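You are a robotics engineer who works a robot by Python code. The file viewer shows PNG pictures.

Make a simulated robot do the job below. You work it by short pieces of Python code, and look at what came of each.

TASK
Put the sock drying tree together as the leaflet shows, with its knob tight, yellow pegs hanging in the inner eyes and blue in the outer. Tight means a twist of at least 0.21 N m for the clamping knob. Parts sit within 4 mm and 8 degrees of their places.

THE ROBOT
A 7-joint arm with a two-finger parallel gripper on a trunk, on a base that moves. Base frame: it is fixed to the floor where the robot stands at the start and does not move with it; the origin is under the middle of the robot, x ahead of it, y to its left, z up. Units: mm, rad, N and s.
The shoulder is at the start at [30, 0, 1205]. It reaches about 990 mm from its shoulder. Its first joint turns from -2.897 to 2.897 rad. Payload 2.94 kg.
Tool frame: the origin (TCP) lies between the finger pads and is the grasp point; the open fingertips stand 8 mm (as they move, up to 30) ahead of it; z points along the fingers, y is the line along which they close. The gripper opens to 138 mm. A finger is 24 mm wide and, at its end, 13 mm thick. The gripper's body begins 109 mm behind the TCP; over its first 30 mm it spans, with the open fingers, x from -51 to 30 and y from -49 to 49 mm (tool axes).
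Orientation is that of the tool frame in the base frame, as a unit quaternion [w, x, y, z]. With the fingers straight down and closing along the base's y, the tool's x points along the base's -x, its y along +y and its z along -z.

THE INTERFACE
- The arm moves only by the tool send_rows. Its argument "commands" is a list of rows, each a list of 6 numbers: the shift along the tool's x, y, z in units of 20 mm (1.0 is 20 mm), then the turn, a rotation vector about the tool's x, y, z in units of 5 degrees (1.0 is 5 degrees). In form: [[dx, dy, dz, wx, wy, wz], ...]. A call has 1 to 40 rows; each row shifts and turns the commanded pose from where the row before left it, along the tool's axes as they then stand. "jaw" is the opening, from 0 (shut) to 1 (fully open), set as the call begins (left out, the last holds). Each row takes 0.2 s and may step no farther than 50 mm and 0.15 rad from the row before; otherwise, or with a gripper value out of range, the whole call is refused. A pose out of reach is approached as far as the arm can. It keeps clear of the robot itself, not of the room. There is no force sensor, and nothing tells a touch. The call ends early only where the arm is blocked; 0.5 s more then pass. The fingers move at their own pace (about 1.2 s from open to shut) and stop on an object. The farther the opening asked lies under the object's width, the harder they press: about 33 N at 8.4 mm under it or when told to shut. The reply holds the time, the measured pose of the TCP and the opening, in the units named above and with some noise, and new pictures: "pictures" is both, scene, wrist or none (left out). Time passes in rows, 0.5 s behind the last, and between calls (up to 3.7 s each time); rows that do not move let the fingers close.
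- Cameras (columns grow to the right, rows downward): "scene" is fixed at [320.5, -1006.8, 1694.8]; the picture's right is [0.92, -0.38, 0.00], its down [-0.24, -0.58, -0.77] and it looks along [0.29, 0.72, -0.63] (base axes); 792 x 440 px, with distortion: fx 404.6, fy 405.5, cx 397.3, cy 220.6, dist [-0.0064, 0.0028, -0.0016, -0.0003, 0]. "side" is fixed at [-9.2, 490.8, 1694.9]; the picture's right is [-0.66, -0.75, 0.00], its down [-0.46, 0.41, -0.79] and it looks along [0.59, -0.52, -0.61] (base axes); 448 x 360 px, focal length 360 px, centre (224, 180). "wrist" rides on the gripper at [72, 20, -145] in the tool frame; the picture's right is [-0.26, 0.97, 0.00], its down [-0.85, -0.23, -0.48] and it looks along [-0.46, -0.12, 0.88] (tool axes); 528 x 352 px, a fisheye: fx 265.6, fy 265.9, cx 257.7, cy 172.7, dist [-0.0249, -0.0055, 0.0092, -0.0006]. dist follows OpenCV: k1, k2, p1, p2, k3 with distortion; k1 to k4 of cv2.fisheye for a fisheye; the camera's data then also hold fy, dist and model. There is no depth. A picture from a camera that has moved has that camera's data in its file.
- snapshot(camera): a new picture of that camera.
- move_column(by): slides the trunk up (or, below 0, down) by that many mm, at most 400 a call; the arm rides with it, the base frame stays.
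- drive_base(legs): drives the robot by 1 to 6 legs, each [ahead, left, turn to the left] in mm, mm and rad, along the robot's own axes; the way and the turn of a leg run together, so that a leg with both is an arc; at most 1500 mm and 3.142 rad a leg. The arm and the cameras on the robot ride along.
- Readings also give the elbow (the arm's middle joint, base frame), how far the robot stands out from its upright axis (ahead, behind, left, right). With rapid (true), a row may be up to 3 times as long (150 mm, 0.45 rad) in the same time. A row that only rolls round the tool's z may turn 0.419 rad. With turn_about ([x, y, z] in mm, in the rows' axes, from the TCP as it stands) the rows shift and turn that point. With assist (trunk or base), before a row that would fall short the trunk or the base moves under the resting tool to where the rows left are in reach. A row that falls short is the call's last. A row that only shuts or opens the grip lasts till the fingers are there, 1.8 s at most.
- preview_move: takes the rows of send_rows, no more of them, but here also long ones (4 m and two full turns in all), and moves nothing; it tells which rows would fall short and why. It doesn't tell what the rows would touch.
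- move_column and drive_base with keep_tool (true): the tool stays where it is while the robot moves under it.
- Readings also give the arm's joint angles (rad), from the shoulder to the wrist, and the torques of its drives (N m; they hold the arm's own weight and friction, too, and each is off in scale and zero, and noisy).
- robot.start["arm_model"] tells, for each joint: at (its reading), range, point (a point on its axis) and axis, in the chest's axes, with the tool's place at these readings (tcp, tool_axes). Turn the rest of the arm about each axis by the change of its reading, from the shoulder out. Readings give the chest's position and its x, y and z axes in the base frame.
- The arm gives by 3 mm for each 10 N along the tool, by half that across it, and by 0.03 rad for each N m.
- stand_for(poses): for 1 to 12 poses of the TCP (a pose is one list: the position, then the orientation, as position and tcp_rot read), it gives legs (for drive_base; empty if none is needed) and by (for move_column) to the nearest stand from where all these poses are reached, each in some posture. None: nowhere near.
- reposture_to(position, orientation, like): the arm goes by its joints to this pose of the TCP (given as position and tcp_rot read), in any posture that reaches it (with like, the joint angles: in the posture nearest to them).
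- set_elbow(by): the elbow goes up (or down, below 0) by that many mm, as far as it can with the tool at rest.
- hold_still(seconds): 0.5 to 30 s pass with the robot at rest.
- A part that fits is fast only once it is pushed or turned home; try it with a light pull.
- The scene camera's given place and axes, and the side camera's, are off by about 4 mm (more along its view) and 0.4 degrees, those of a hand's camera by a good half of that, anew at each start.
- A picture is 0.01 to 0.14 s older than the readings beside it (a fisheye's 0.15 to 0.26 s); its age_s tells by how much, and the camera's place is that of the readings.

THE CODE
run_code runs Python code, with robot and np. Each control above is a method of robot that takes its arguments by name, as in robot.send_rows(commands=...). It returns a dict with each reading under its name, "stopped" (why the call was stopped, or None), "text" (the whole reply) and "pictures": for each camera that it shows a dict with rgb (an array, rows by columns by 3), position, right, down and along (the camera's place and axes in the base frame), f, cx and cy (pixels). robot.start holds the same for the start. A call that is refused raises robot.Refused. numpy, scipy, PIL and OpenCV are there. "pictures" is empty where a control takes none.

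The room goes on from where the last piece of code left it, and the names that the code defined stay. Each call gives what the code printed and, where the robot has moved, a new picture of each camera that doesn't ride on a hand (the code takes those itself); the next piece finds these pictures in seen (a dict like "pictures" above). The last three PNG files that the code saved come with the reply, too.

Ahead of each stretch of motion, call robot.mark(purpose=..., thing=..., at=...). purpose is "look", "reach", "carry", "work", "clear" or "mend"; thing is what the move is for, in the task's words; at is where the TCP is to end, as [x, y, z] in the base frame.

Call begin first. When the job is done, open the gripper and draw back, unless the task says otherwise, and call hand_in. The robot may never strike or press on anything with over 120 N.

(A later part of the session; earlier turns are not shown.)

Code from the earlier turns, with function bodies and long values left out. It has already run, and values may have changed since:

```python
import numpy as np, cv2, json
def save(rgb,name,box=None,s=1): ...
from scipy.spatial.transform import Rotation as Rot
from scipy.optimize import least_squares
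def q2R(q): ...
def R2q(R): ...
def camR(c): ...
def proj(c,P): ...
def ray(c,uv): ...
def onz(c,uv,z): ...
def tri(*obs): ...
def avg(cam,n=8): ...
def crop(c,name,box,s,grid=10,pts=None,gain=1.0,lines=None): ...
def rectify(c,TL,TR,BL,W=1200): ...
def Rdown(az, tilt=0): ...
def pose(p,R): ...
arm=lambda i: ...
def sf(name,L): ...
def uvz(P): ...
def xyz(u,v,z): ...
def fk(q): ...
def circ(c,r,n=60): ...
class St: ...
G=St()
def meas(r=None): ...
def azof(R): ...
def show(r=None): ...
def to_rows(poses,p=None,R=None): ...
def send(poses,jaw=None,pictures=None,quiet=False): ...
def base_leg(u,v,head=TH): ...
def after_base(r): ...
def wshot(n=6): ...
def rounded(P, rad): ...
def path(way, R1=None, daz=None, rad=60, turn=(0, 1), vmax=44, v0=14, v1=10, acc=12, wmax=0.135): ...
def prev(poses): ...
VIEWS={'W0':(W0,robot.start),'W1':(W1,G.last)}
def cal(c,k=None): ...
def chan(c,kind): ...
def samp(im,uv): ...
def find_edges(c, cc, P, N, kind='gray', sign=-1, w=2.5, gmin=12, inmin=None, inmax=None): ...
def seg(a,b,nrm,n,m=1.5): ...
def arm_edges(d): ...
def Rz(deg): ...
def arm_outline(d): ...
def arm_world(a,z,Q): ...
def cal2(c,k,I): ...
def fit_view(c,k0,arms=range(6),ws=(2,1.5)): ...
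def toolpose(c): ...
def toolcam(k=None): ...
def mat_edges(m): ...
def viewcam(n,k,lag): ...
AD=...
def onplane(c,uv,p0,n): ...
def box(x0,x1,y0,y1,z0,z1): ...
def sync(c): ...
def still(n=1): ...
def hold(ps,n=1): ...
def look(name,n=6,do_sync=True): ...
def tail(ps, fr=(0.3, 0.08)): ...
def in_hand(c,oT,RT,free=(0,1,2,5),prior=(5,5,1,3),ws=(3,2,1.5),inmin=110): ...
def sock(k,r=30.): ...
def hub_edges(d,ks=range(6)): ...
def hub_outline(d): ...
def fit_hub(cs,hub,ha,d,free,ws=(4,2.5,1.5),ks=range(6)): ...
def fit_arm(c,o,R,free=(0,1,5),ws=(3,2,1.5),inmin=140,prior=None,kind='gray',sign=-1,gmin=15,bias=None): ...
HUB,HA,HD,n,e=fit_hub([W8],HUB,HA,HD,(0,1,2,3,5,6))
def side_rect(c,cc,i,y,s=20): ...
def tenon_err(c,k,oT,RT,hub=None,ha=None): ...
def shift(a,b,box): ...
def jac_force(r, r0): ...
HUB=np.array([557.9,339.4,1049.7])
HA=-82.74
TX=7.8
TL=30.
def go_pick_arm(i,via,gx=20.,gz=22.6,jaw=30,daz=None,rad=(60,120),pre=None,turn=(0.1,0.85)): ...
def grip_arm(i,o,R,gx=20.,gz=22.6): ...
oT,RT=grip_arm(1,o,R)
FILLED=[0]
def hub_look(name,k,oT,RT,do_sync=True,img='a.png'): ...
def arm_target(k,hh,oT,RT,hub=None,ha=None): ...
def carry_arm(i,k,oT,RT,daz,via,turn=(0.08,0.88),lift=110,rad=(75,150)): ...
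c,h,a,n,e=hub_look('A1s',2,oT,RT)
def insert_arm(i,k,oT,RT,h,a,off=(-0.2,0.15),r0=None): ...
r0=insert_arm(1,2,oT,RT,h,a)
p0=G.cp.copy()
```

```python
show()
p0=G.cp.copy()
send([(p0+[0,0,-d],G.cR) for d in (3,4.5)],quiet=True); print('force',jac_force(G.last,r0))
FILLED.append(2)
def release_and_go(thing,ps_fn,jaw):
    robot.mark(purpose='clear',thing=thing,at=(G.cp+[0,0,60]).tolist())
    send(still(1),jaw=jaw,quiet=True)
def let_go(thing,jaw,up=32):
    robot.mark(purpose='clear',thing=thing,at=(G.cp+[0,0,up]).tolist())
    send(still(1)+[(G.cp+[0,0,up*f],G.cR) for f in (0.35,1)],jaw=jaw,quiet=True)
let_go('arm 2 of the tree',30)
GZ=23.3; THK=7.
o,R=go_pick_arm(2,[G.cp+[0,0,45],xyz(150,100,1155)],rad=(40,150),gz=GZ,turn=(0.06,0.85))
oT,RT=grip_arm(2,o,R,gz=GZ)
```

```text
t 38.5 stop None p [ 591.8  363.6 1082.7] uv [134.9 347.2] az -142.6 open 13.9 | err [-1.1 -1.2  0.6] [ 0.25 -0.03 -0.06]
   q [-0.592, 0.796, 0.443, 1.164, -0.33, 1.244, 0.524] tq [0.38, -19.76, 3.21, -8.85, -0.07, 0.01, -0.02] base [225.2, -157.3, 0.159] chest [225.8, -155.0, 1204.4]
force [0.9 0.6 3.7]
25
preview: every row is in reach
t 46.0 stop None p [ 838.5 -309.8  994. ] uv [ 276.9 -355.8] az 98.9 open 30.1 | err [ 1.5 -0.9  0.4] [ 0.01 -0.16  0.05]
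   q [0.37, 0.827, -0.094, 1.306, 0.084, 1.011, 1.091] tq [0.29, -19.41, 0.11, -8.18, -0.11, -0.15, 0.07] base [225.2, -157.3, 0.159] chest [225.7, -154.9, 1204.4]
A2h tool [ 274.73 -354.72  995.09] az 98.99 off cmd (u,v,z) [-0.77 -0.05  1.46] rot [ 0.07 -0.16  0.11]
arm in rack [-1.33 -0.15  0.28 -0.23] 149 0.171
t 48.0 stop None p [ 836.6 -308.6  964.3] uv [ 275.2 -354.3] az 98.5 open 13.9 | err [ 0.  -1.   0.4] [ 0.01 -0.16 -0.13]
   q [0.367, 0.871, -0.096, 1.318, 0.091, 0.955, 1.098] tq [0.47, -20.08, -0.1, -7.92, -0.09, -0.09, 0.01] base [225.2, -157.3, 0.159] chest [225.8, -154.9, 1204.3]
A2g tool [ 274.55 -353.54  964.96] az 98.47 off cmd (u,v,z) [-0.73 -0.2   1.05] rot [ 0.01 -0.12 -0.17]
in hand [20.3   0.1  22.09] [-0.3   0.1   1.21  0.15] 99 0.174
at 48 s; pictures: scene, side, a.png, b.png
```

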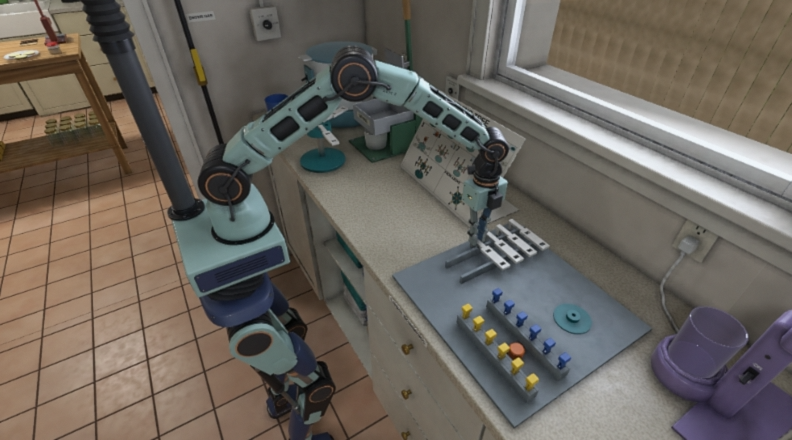

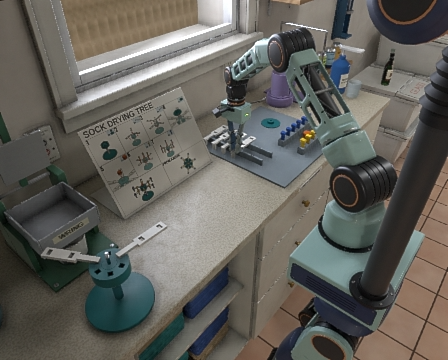

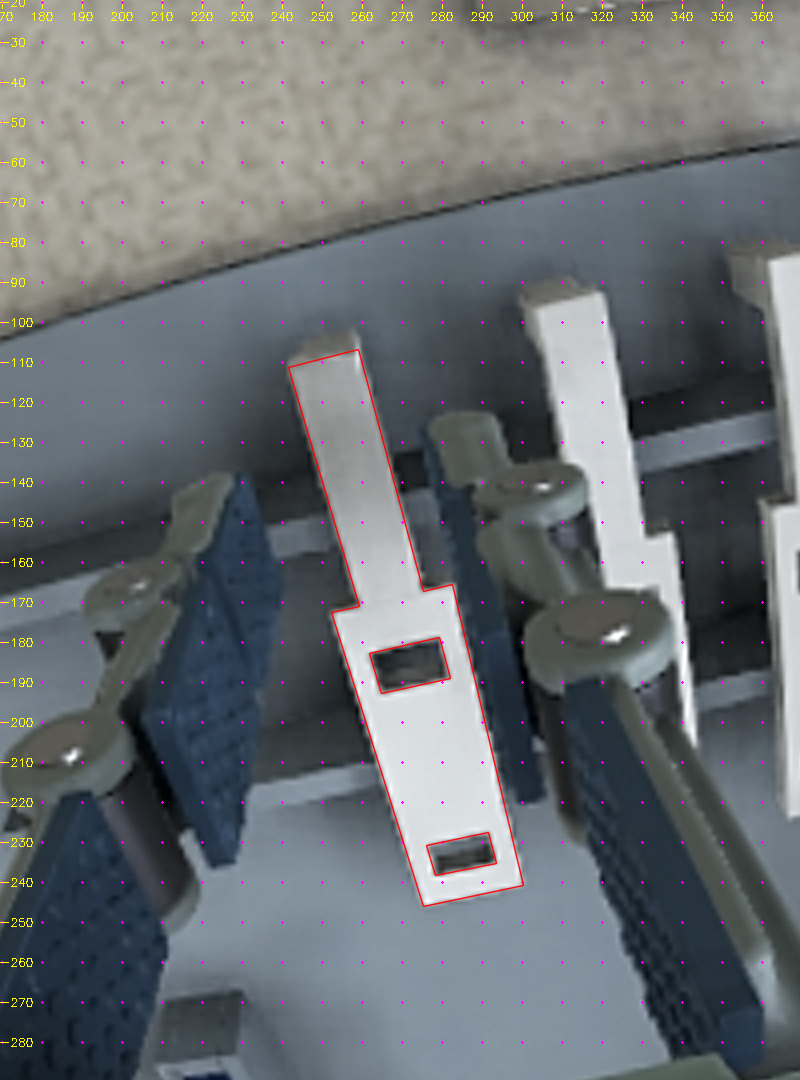

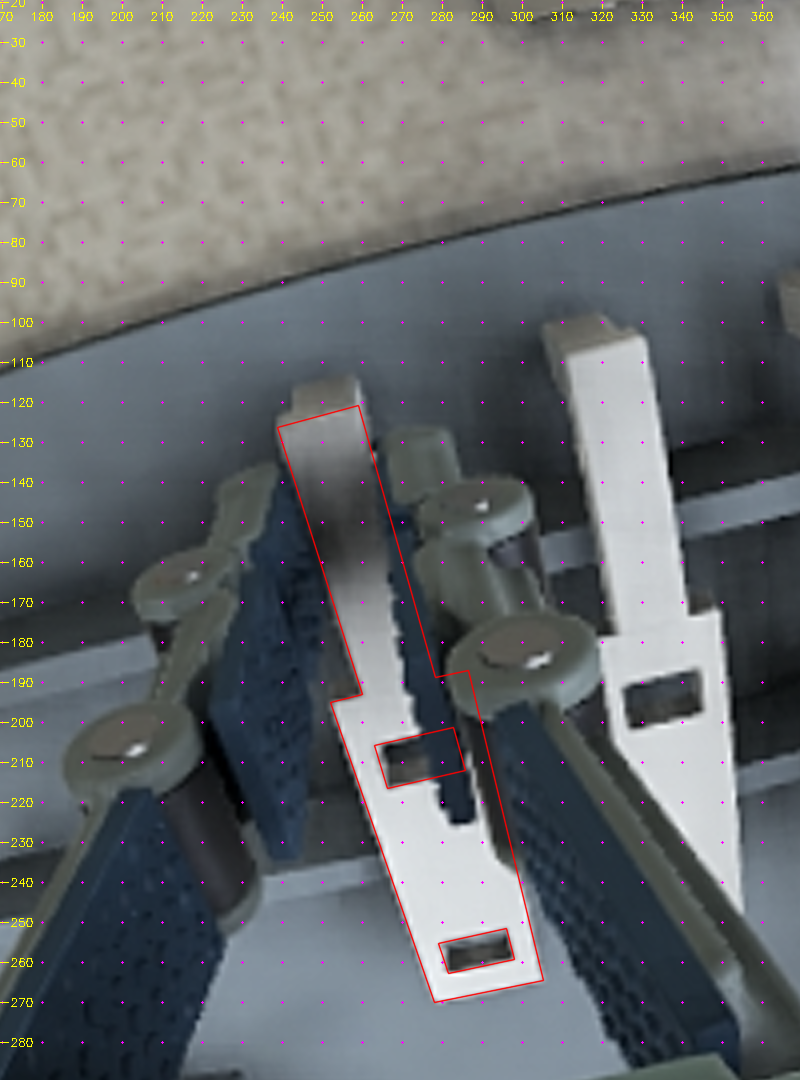

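```python
def tail(ps,fr=(0.3,0.08,0.015)):
    pa,Ra=ps[-2] if len(ps)>1 else (G.cp,G.cR); pb,Rb=ps[-1]; w=Rot.from_matrix(Rb.T@Ra).as_rotvec()
    return ps[:-1]+[(pb+(pa-pb)*f,Rb@Rot.from_rotvec(w*f).as_matrix()) for f in fr]+[ps[-1]]
HUB=np.array([558.4,338.8,1049.7])
carry_arm(2,4,oT,RT,238,[xyz(150,40,1170)])
c,h,a,n,e=hub_look('A2s',4,oT,RT)
```

```text
41
preview: every row is in reach
preview: every row is in reach
t 56.6 stop None p [ 520.1  354.2 1107.1] uv [ 62.6 348.7] az -23.0 open 13.9 | err [ 0.8 -1.2 -2.7] [-0.04  0.36 -0.06]
   q [-0.449, 0.735, 0.798, 1.353, -0.52, 1.271, -1.318] tq [0.35, -17.08, 4.47, -7.4, -0.16, -0.11, 0.05] base [225.2, -157.3, 0.159] chest [227.1, -153.4, 1205.7]
A2s tool [  62.39  350.67 1108.23] az -22.91 off cmd (u,v,z) [ 0.48  0.64 -1.56] rot [-0.17  0.45 -0.02]
hub [ 558.95  339.85 1049.12] -82.74 84 0.112 tenon [0.35 0.69 6.95] [ 0.33 -0.35 -0.02]
at 57 s; pictures: scene, side, a.png
```

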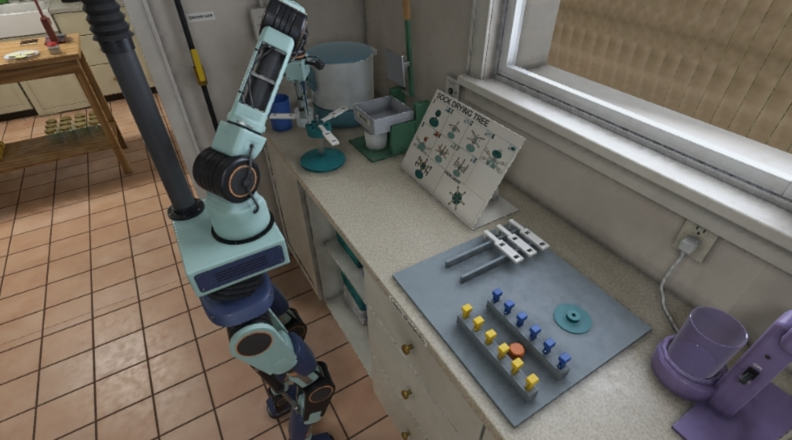

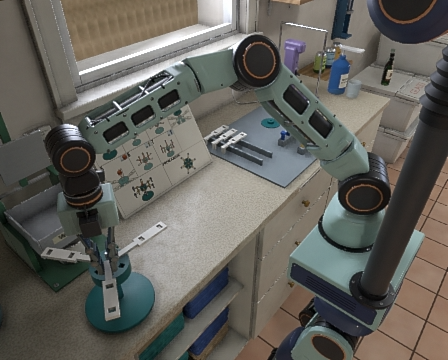

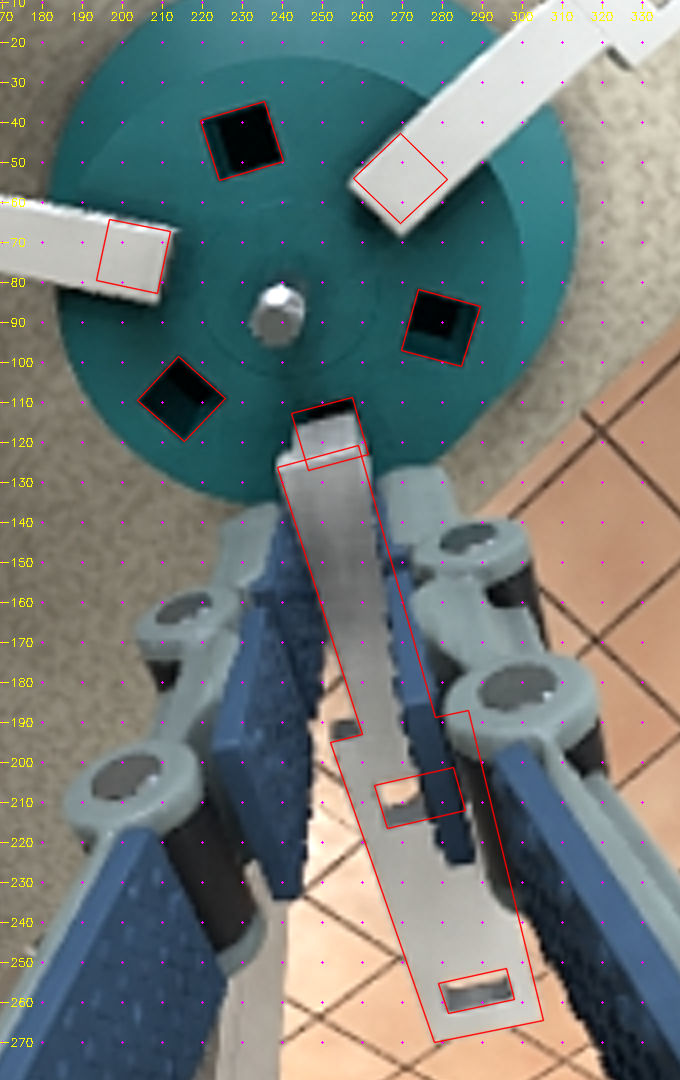

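```python
r0=insert_arm(2,4,oT,RT,h,a,off=(-0.1,0.05))
```

```text
mouth force [-0.   0.   0.1]
A2m tool [  63.32  349.9  1098.01] az -22.90 off cmd (u,v,z) [ 0.64 -0.99  0.8 ] rot [ 0.03 -0.32 -0.  ]
hub [ 559.87  339.27 1050.23] -82.72 84 0.111 tenon [-0.35  0.24 -4.25] [-0.15  0.28 -0.02]
t 59.2 stop None p [ 519.6  354.3 1080.1] uv [ 62.1 348.9] az -23.0 open 13.9 | err [-0.3 -2.   3.8] [ 0.27 -0.41 -0.06]
   q [-0.454, 0.756, 0.777, 1.405, -0.546, 1.196, -1.295] tq [0.11, -13.59, 3.55, -5.45, -0.16, -0.3, 0.05] base [225.2, -157.3, 0.159] chest [225.7, -154.6, 1205.1]
seat force [ 0.2 -0.7  7. ]
A2p tool [  63.24  350.4  1080.1 ] az -22.78 off cmd (u,v,z) [ 0.56 -0.49  3.84] rot [ 0.07 -0.25  0.12]
hub [ 559.49  340.06 1050.56] -82.64 84 0.103 tenon [ -0.6    0.36 -22.5 ] [-0.16  0.21  0.01]
at 59 s; pictures: scene, side, b.png, c.png
```

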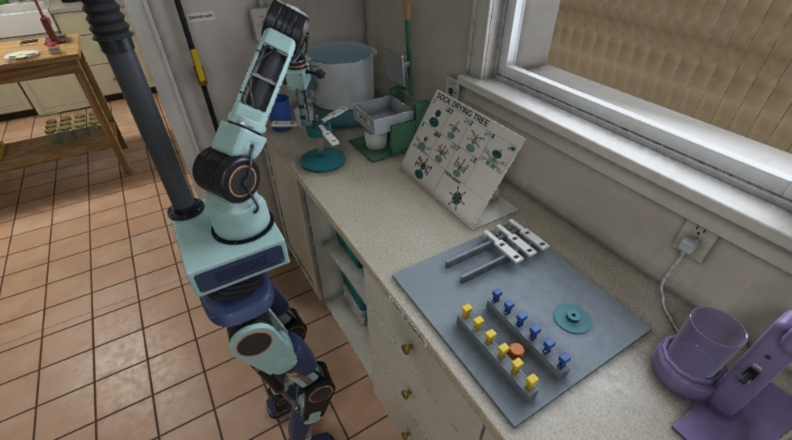

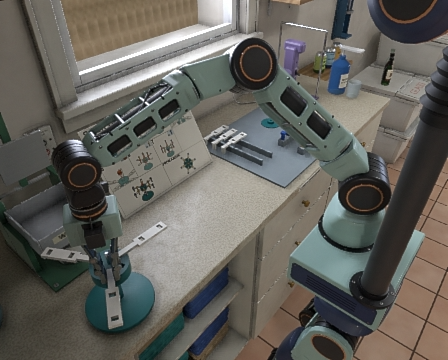

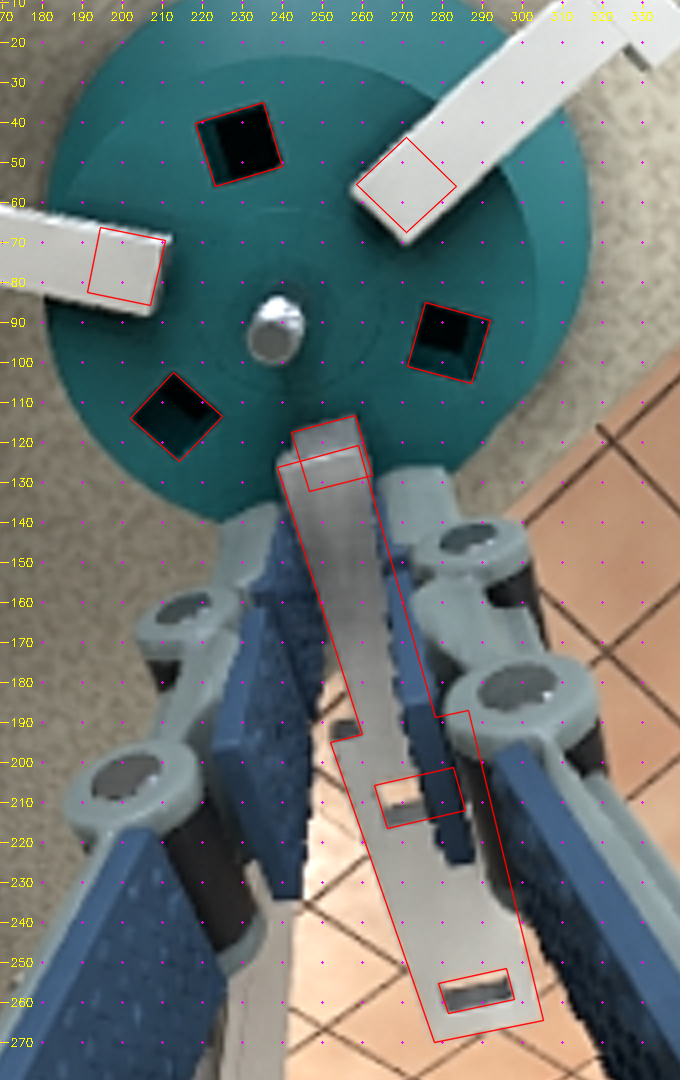

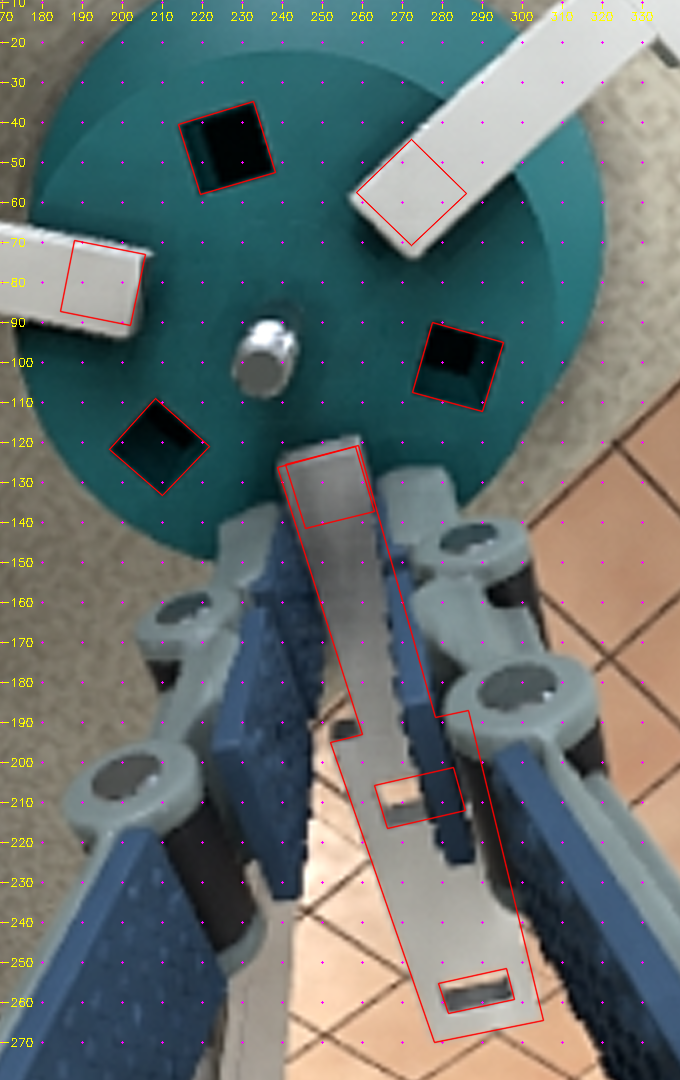

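```python
FILLED.append(4)
let_go('arm 3 of the tree',30)
GZ=23.3
o,R=go_pick_arm(3,[G.cp+[0,0,45],xyz(170,50,1155)],rad=(40,150),gz=GZ,daz=-238,turn=(0.06,0.85))
oT,RT=grip_arm(3,o,R,gz=GZ)
S1=avg('scene',8); D4=avg('side',8)
save(np.hstack([crop(S1,None,(450,130,560,270),6,gain=1.4),crop(D4,None,(170,40,280,180),6,gain=1.4)]),'c.png')
```

```text
41
preview: every row is in reach
preview: every row is in reach
t 69.2 stop None p [ 886.5 -302.7  994.3] uv [ 325.4 -356. ] az 98.9 open 29.7 | err [ 1.8 -1.1  0.7] [0.32 0.03 0.03]
   q [0.34, 0.974, -0.117, 1.028, 0.11, 1.145, 1.121] tq [0.47, -21.94, -0.24, -8.17, -0.08, -0.11, 0.0] base [225.2, -157.3, 0.159] chest [227.2, -154.5, 1204.8]
A3h tool [ 324.6  -355.37  993.24] az 98.95 off cmd (u,v,z) [ 0.82 -0.7  -0.39] rot [ 0.27 -0.14  0.06]
arm in rack [-0.8  -0.87  0.49 -0.14] 135 0.169
t 71.1 stop None p [ 885.7 -301.1  964.9] uv [ 324.8 -354.3] az 98.9 open 13.8 | err [ 2.  -0.1  0.8] [-0.17  0.15  0.17]
   q [0.332, 1.007, -0.12, 1.052, 0.11, 1.091, 1.124] tq [0.53, -21.78, -0.01, -8.42, -0.08, -0.04, 0.01] base [225.2, -157.3, 0.159] chest [227.2, -154.5, 1204.8]
A3g tool [ 322.94 -353.62  965.55] az 98.78 off cmd (u,v,z) [0.08 0.26 1.43] rot [-0.11  0.06  0.03]
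in hand [20.17  0.04 24.07] [-0.17  0.04 -0.77 -0.26] 98 0.15
at 71 s; pictures: scene, side, a.png, b.png, c.png
```

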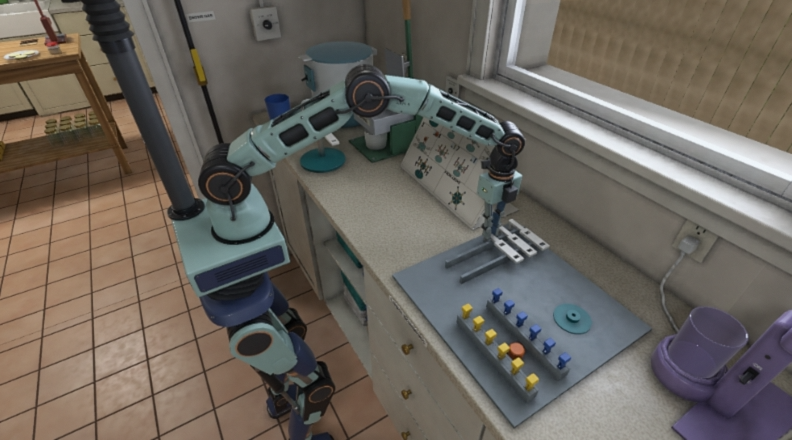

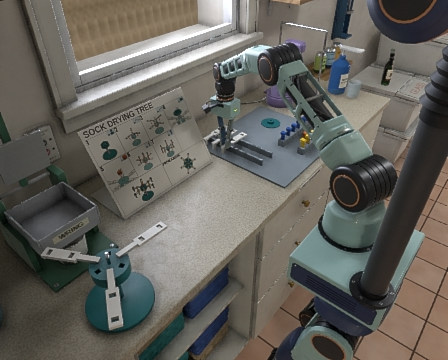

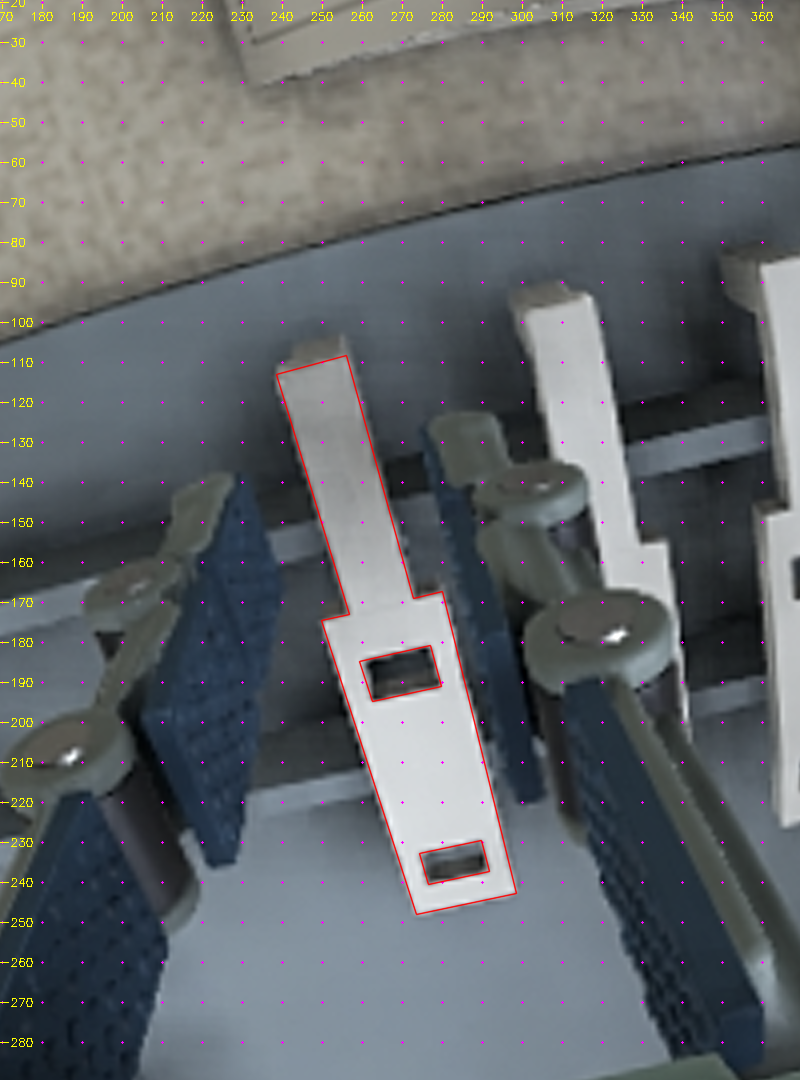

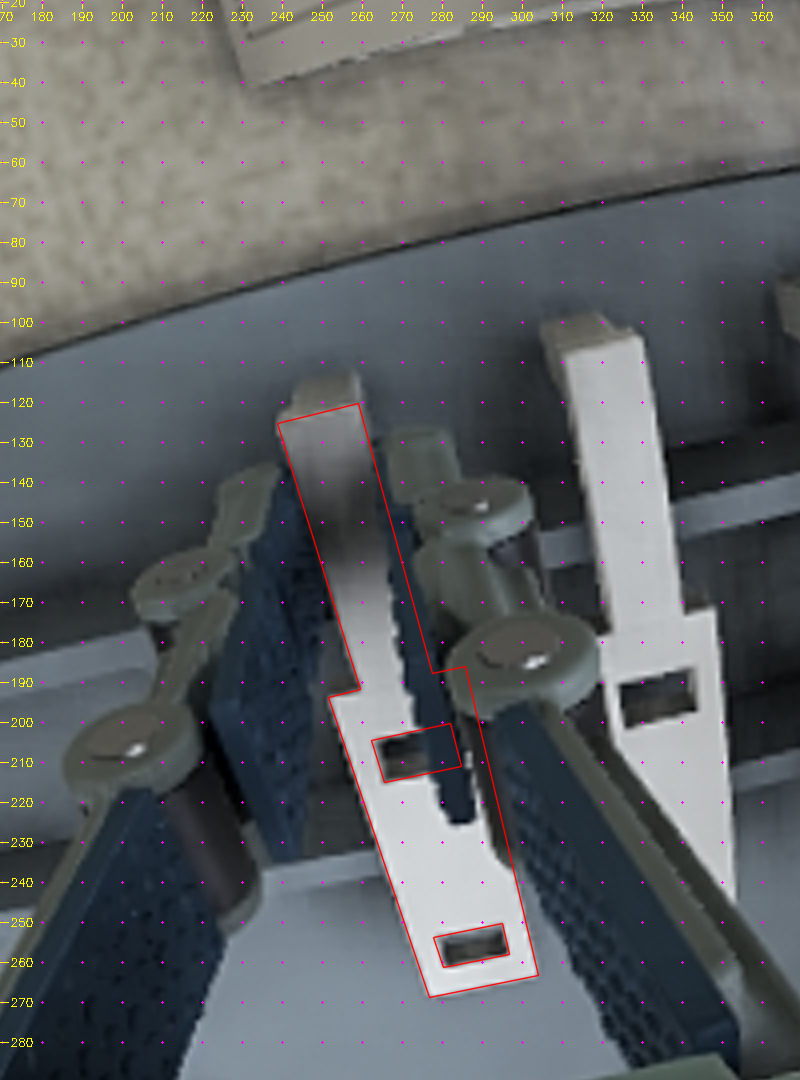

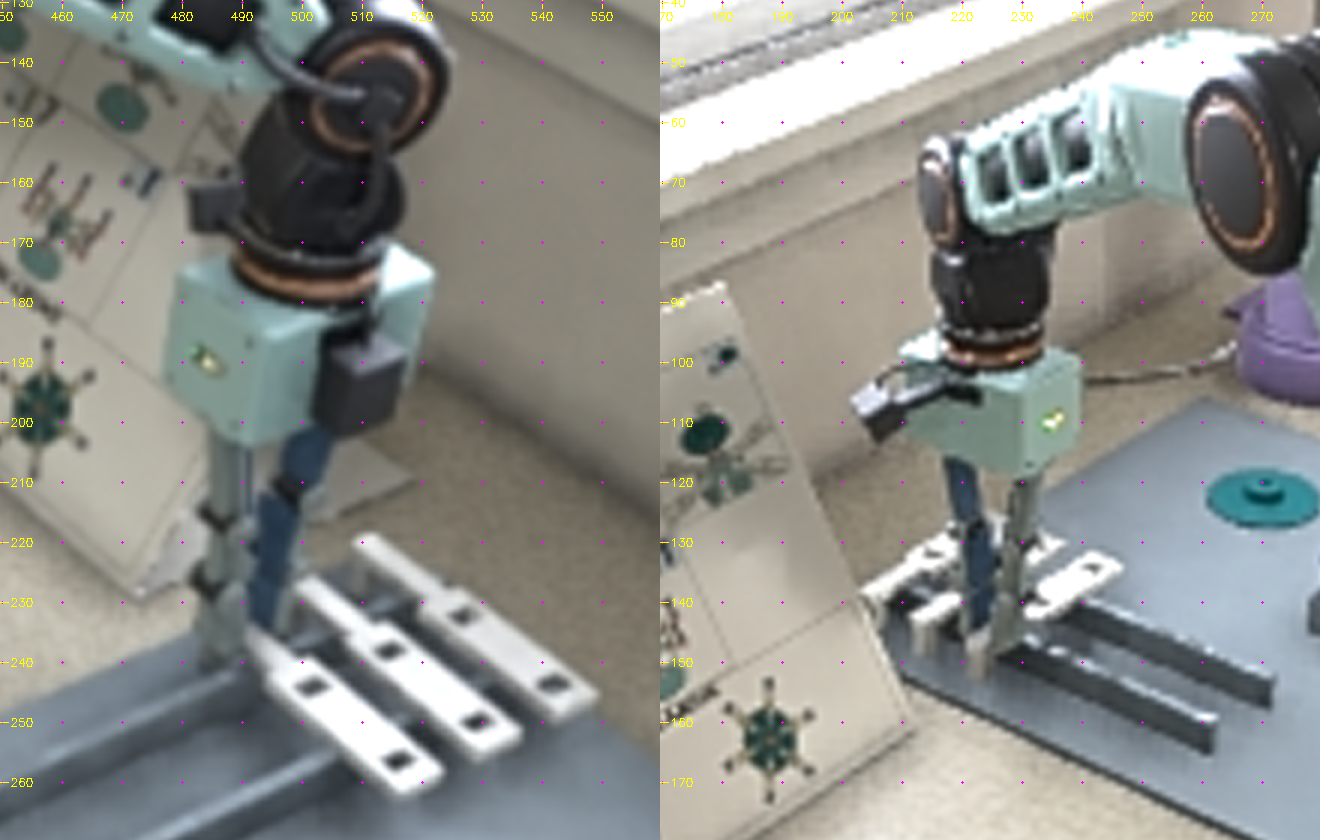

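```python
cc=cal(VIEWS['A3h'][0]); print('leaflet corner',uvz(onz(cc,(233,41),901)).round(1))
carry_arm(3,3,oT,RT,178,[xyz(160,20,1170)],turn=(0.1,0.88))
c,h,a,n,e=hub_look('A3s',3,oT,RT)
```

```text
leaflet corner [ 323.8 -279.1  901. ]
34
preview: every row is in reach
t 78.0 stop None p [ 553.2  380.9 1108.3] uv [ 99.3 370.1] az -82.5 open 13.8 | err [ 0.2  0.1 -3.5] [ 0.01 -0.16  0.03]
   q [-0.574, 0.792, 0.618, 1.154, -0.443, 1.321, -0.393] tq [0.26, -19.38, 3.79, -7.99, -0.06, -0.04, 0.0] base [225.2, -157.3, 0.159] chest [227.3, -154.5, 1204.4]
A3s tool [  99.11  370.21 1110.63] az -82.46 off cmd (u,v,z) [-0.    0.12 -1.14] rot [-0.07 -0.09  0.02]
hub [ 559.03  338.27 1050.55] -82.74 56 0.106 tenon [0.65 0.47 6.03] [-0.08  0.08  0.02]
at 78 s; pictures: scene, side, a.png
```

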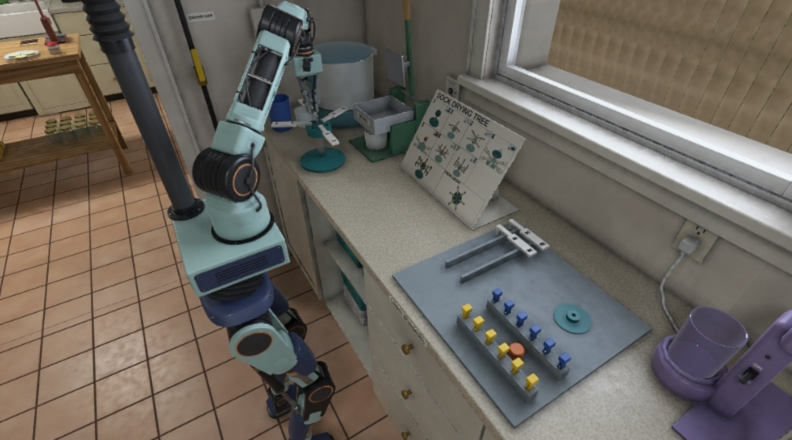

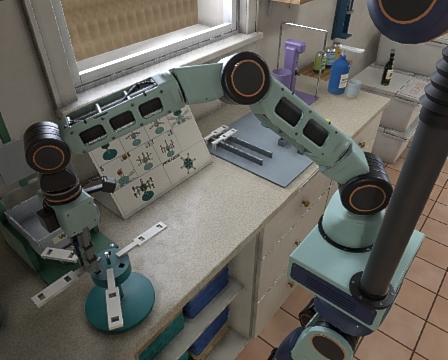

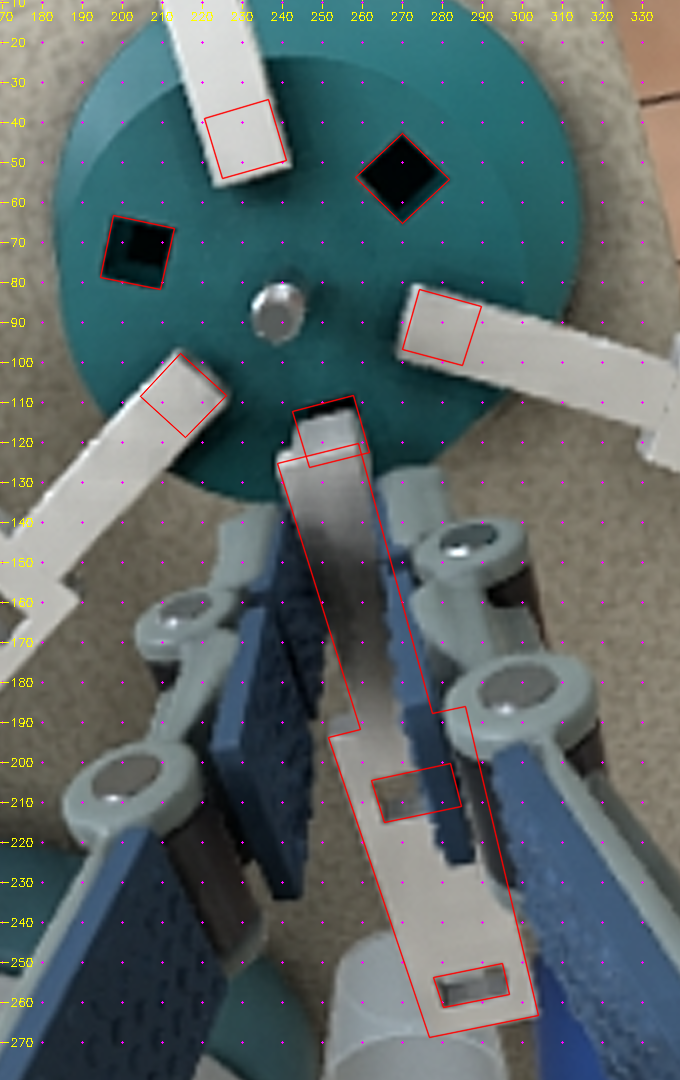

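```python
for nm,uv in (('blue cup foot',(280,129)),('white cup foot',(303,124)),('pot foot',(340,127))):
    P=onz(S1,uv,900); print(nm,P.round(0),np.hypot(*(P-HUB)[:2]).round(0))
assert True
r0=insert_arm(3,3,oT,RT,h,a,off=(-0.15,0.1))
```

```text
blue cup foot [461. 660. 900.] 335.0
white cup foot [563. 670. 900.] 331.0
pot foot [705. 580. 900.] 283.0
mouth force [-0.2  3.9  0.2]
A3m tool [  98.99  370.17 1099.66] az -82.57 off cmd (u,v,z) [-0.56  0.85 -0.96] rot [ 0.19 -0.07 -0.08]
hub [ 558.51  339.29 1048.97] -82.73 56 0.112 tenon [-0.22  0.21 -3.42] [-0.1  -0.18 -0.09]
t 80.7 stop None p [ 552.2  379.8 1080.7] uv [ 98.2 369.2] az -82.6 open 13.8 | err [-1.3 -0.3  1.9] [ 0.26 -0.23 -0.14]
   q [-0.569, 0.813, 0.606, 1.203, -0.452, 1.251, -0.382] tq [0.91, -15.14, 1.87, -5.76, -0.65, 0.18, -0.03] base [225.2, -157.3, 0.159] chest [226.8, -154.8, 1204.5]
seat force [-1.2  0.8  7.5]
A3p tool [ 100.1   369.82 1081.42] az -82.56 off cmd (u,v,z) [0.55 0.5  2.58] rot [ 0.16 -0.06 -0.08]
hub [ 559.74  339.2  1050.02] -82.8 55 0.14 tenon [ -0.33   0.36 -22.7 ] [-0.08 -0.15 -0.02]
at 81 s; pictures: scene, side, b.png, c.png
```

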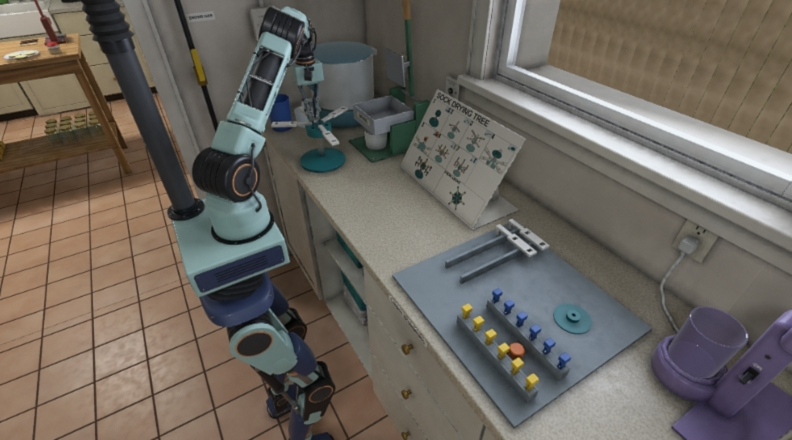

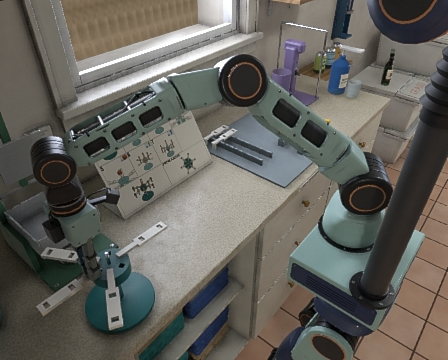

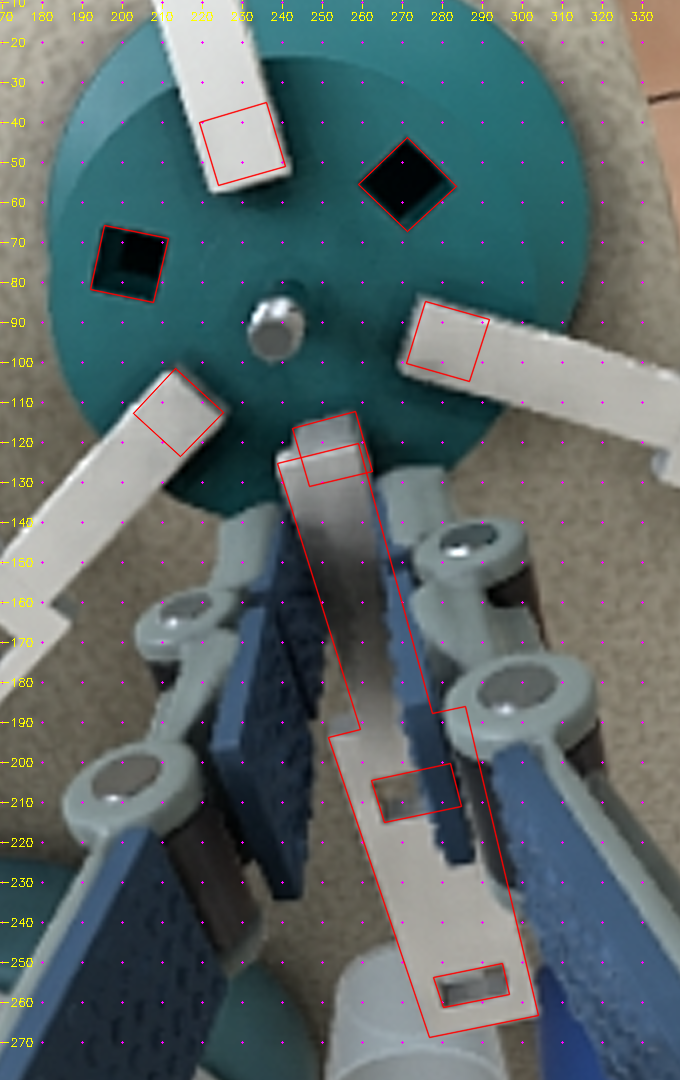

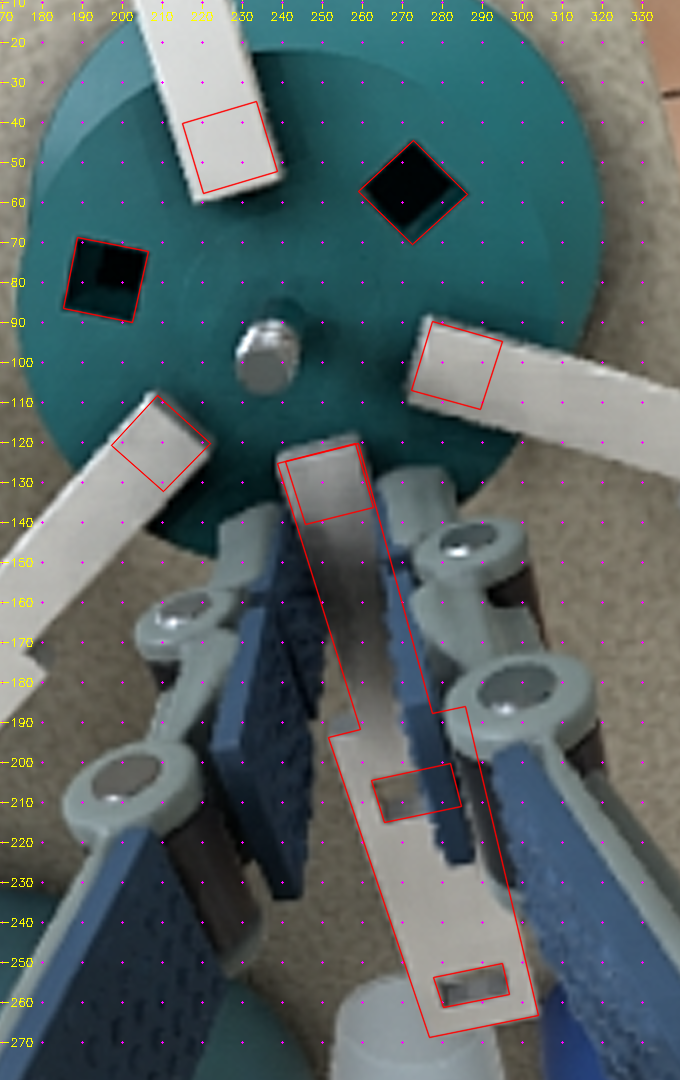

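```python
FILLED.append(3)
def step_to(u,v):
    r=robot.drive_base(legs=[base_leg(u,v)]); G.last=r; assert not r['stopped'], r['text']
    p,R=meas(r); c=robot.snapshot(camera='wrist')['pictures']['wrist']; p2,R2=toolpose(c)
    G.cp=(p+p2)/2; G.cR=R2; show(r); print('base at',uvz(np.r_[r['robot x, y, heading'][:2],0]).round(1))
robot.mark(purpose='clear',thing='arm 4 of the tree',at=(G.cp+[0,0,75]).tolist())
send(still(1)+path([G.cp+[0,0,75]],v0=10,v1=14),jaw=30,quiet=True)
robot.mark(purpose='reach',thing='arm 5 of the tree',at=xyz(372,-354,964).tolist())
step_to(-292,-200)
o,R=go_pick_arm(4,[xyz(230,-130,1150)],rad=(150,),gz=GZ,daz=-178,turn=(0.0,0.62))
```

```text
t 84.2 stop None p [ 584.9  293.4 1150.8] uv [117.4 278.8] az -83.0 open 29.9 | err [-0.1  0.2 -1.3] [-0.07 -0.07 -0.05]
   q [-0.588, 0.766, 0.618, 1.065, -0.419, 1.428, -0.419] tq [0.35, -18.42, 3.03, -8.42, -0.21, 0.08, 0.08] base [250.2, -239.6, 0.15] chest [252.9, -238.0, 1204.5]
base at [-294.  -197.4    0. ]
35
preview: every row is in reach
t 91.5 stop None p [ 932.4 -293.4  995.4] uv [ 372.2 -353.8] az 99.2 open 29.9 | err [-0.1  0.8  1.8] [ 0.   -0.    0.28]
   q [0.194, 0.983, -0.098, 1.005, 0.089, 1.157, 1.274] tq [0.07, -22.17, -0.09, -8.26, -0.07, -0.13, 0.03] base [250.3, -239.9, 0.15] chest [253.2, -238.4, 1204.4]
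A4h tool [ 372.12 -352.94  994.83] az 99.12 off cmd (u,v,z) [-0.02  1.59  1.21] rot [ 0.12 -0.12  0.16]
arm in rack [-1.8  -1.22 -0.06 -0.28] 140 0.165
at 92 s; pictures: scene, side, a.png
```

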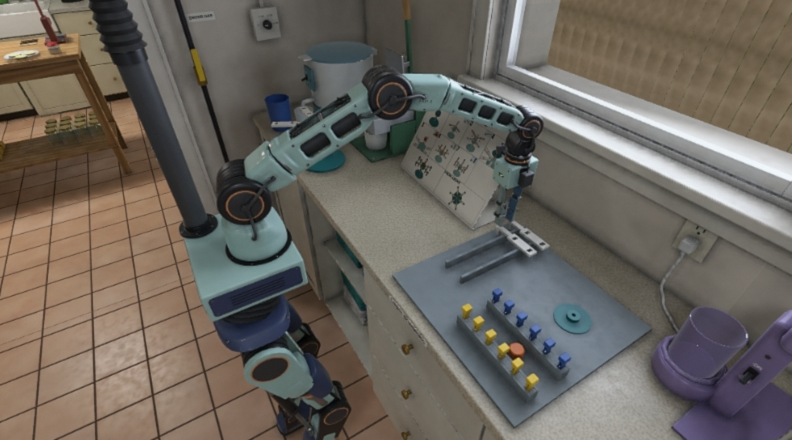

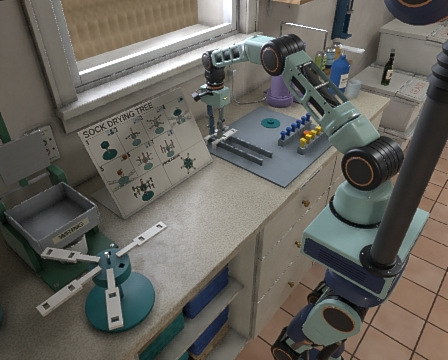

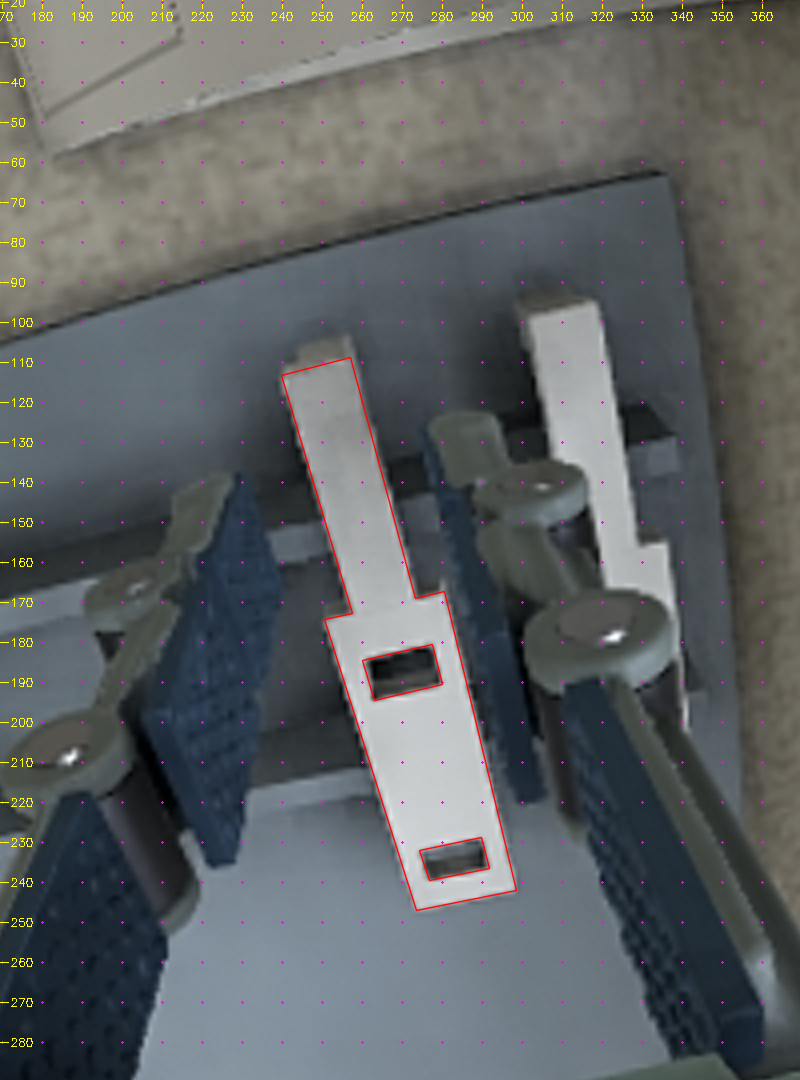

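```python
oT,RT=grip_arm(4,o,R,gz=GZ)
def circle_edges(r,z,n=40,a0=0,a1=360):
    t=np.radians(np.linspace(a0,a1,n,endpoint=False)); N=np.stack([np.cos(t),np.sin(t),0*t],1); return N*r+[0,0,z],N
def neck_edges(pose):
    # pose: radius of the neck's end, side shift, height, yaw (deg) in its socket's frame
    S=[seg((0,-6.83,0),(0,6.83,0),(-1,0,0),7,2.5)]+[seg((0,s*6.83,0),(53,s*6.83,0),(0,s,0),16,3) for s in (1,-1)]
    P=np.vstack([a for a,b in S]); N=np.vstack([b for a,b in S]); R=Rz(pose[3])
    P=P@R.T+pose[:3]; P[:,2]-=0.02*(P[:,0]-23); return P,N@R.T
def fit_set(c,sets,o,yaw,free=(0,1,2,3),ws=(4,2.5,1.5),tilt=False):
    # sets: (P,N,kwargs,weight) in the thing's frame
    cc=cal(c); x0=np.r_[o,yaw]; free=list(free); x=x0[free].copy()
    def un(x): y=x0.copy(); y[free]=x; return y
    for w in ws:
        y=un(x); R=Rz(y[3]); E=[find_edges(c,cc,y[:3]+P@R.T,N@R.T,w=w,**kw) for P,N,kw,wt in sets]
        def f(x):
            y=un(x); R=Rz(y[3])
            return np.concatenate([np.sum((proj(cc,y[:3]+P[ok]@R.T)-uv[ok])*nn[ok],1)*wt for (P,N,kw,wt),(ok,uv,nn) in zip(sets,E)])
        s=least_squares(f,x,loss='cauchy',f_scale=0.3); x=s.x
    y=un(x); return y[:3],y[3],[int(e[0].sum()) for e in E],float(np.median(np.abs(s.fun)))
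KN=dict(kind='r',gmin=12,inmin=90); KS=dict(kind='g',gmin=8,inmin=25,inmax=150)
NECK={}
for nm in ('A1s','A1m','A2s','A2m','A2p','A3s','A3m','A3p'):
    c=VIEWS[nm][0]; k={'1':2,'2':4,'3':3}[nm[1]]; fl={'1':[0],'2':[0,2],'3':[0,2,4]}[nm[1]]
    h,a,d,n,e=fit_hub([c],HUB,HA,HD,(0,1,2,3),ks=[j for j in range(6) if j!=k and j not in fl]); out=[]
    for j in fl:
        Rj=Rz(a+60*j); P,N=neck_edges(np.array([0.,0,0,0])); P[:,2]=-0.02*P[:,0]
        o2,y2,n2,e2=fit_set(c,[(P,N,KN,1)],h+Rj@[22.6,0,7.6],a+60*j,free=(0,1,3),ws=(2.5,1.5))
        v=np.r_[Rj.T@(o2-h),y2-a-60*j]; NECK.setdefault(j,[]).append(v); out.append((j,v.round(2).tolist()))
    print(nm,out)
```

```text
t 93.5 stop None p [ 929.9 -294.3  962.7] uv [ 369.6 -354.3] az 98.8 open 14.0 | err [-1.  -1.7 -0.9] [-0.01  0.16  0.07]
   q [0.194, 1.019, -0.099, 1.03, 0.096, 1.096, 1.278] tq [0.28, -21.81, 0.15, -8.22, -0.08, -0.08, 0.0] base [250.3, -239.9, 0.15] chest [253.2, -238.4, 1204.4]
A4g tool [ 370.04 -353.92  963.05] az 98.71 off cmd (u,v,z) [-0.78 -1.18 -0.51] rot [ 0.1  -0.14  0.02]
in hand [20.37 -0.16 21.76] [-0.37 -0.16  1.54  0.46] 96 0.143
A1s [(0, [22.87, -0.11, 7.6, 0.26])]
A1m [(0, [22.94, -0.2, 7.6, 0.37])]
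A2s [(0, [22.58, -0.23, 7.6, 0.35]), (2, [22.67, 0.17, 7.6, -1.41])]
A2m [(0, [22.56, -0.18, 7.6, 0.25]), (2, [22.55, -0.41, 7.6, -0.18])]
A2p [(0, [22.39, -0.07, 7.6, 0.31]), (2, [22.64, -0.01, 7.6, -0.16])]
A3s [(0, [22.63, -0.08, 7.6, -0.01]), (2, [22.85, -0.4, 7.6, -0.17]), (4, [21.79, 0.19, 7.6, 0.47])]
A3m [(0, [22.65, -0.2, 7.6, 0.17]), (2, [22.75, -0.51, 7.6, -0.27]), (4, [21.94, 0.18, 7.6, 0.18])]
A3p [(0, [22.68, -0.01, 7.6, 0.04]), (2, [22.84, -0.71, 7.6, 0.44]), (4, [21.95, 0.23, 7.6, 0.3])]
at 94 s; pictures: scene, side, b.png
```

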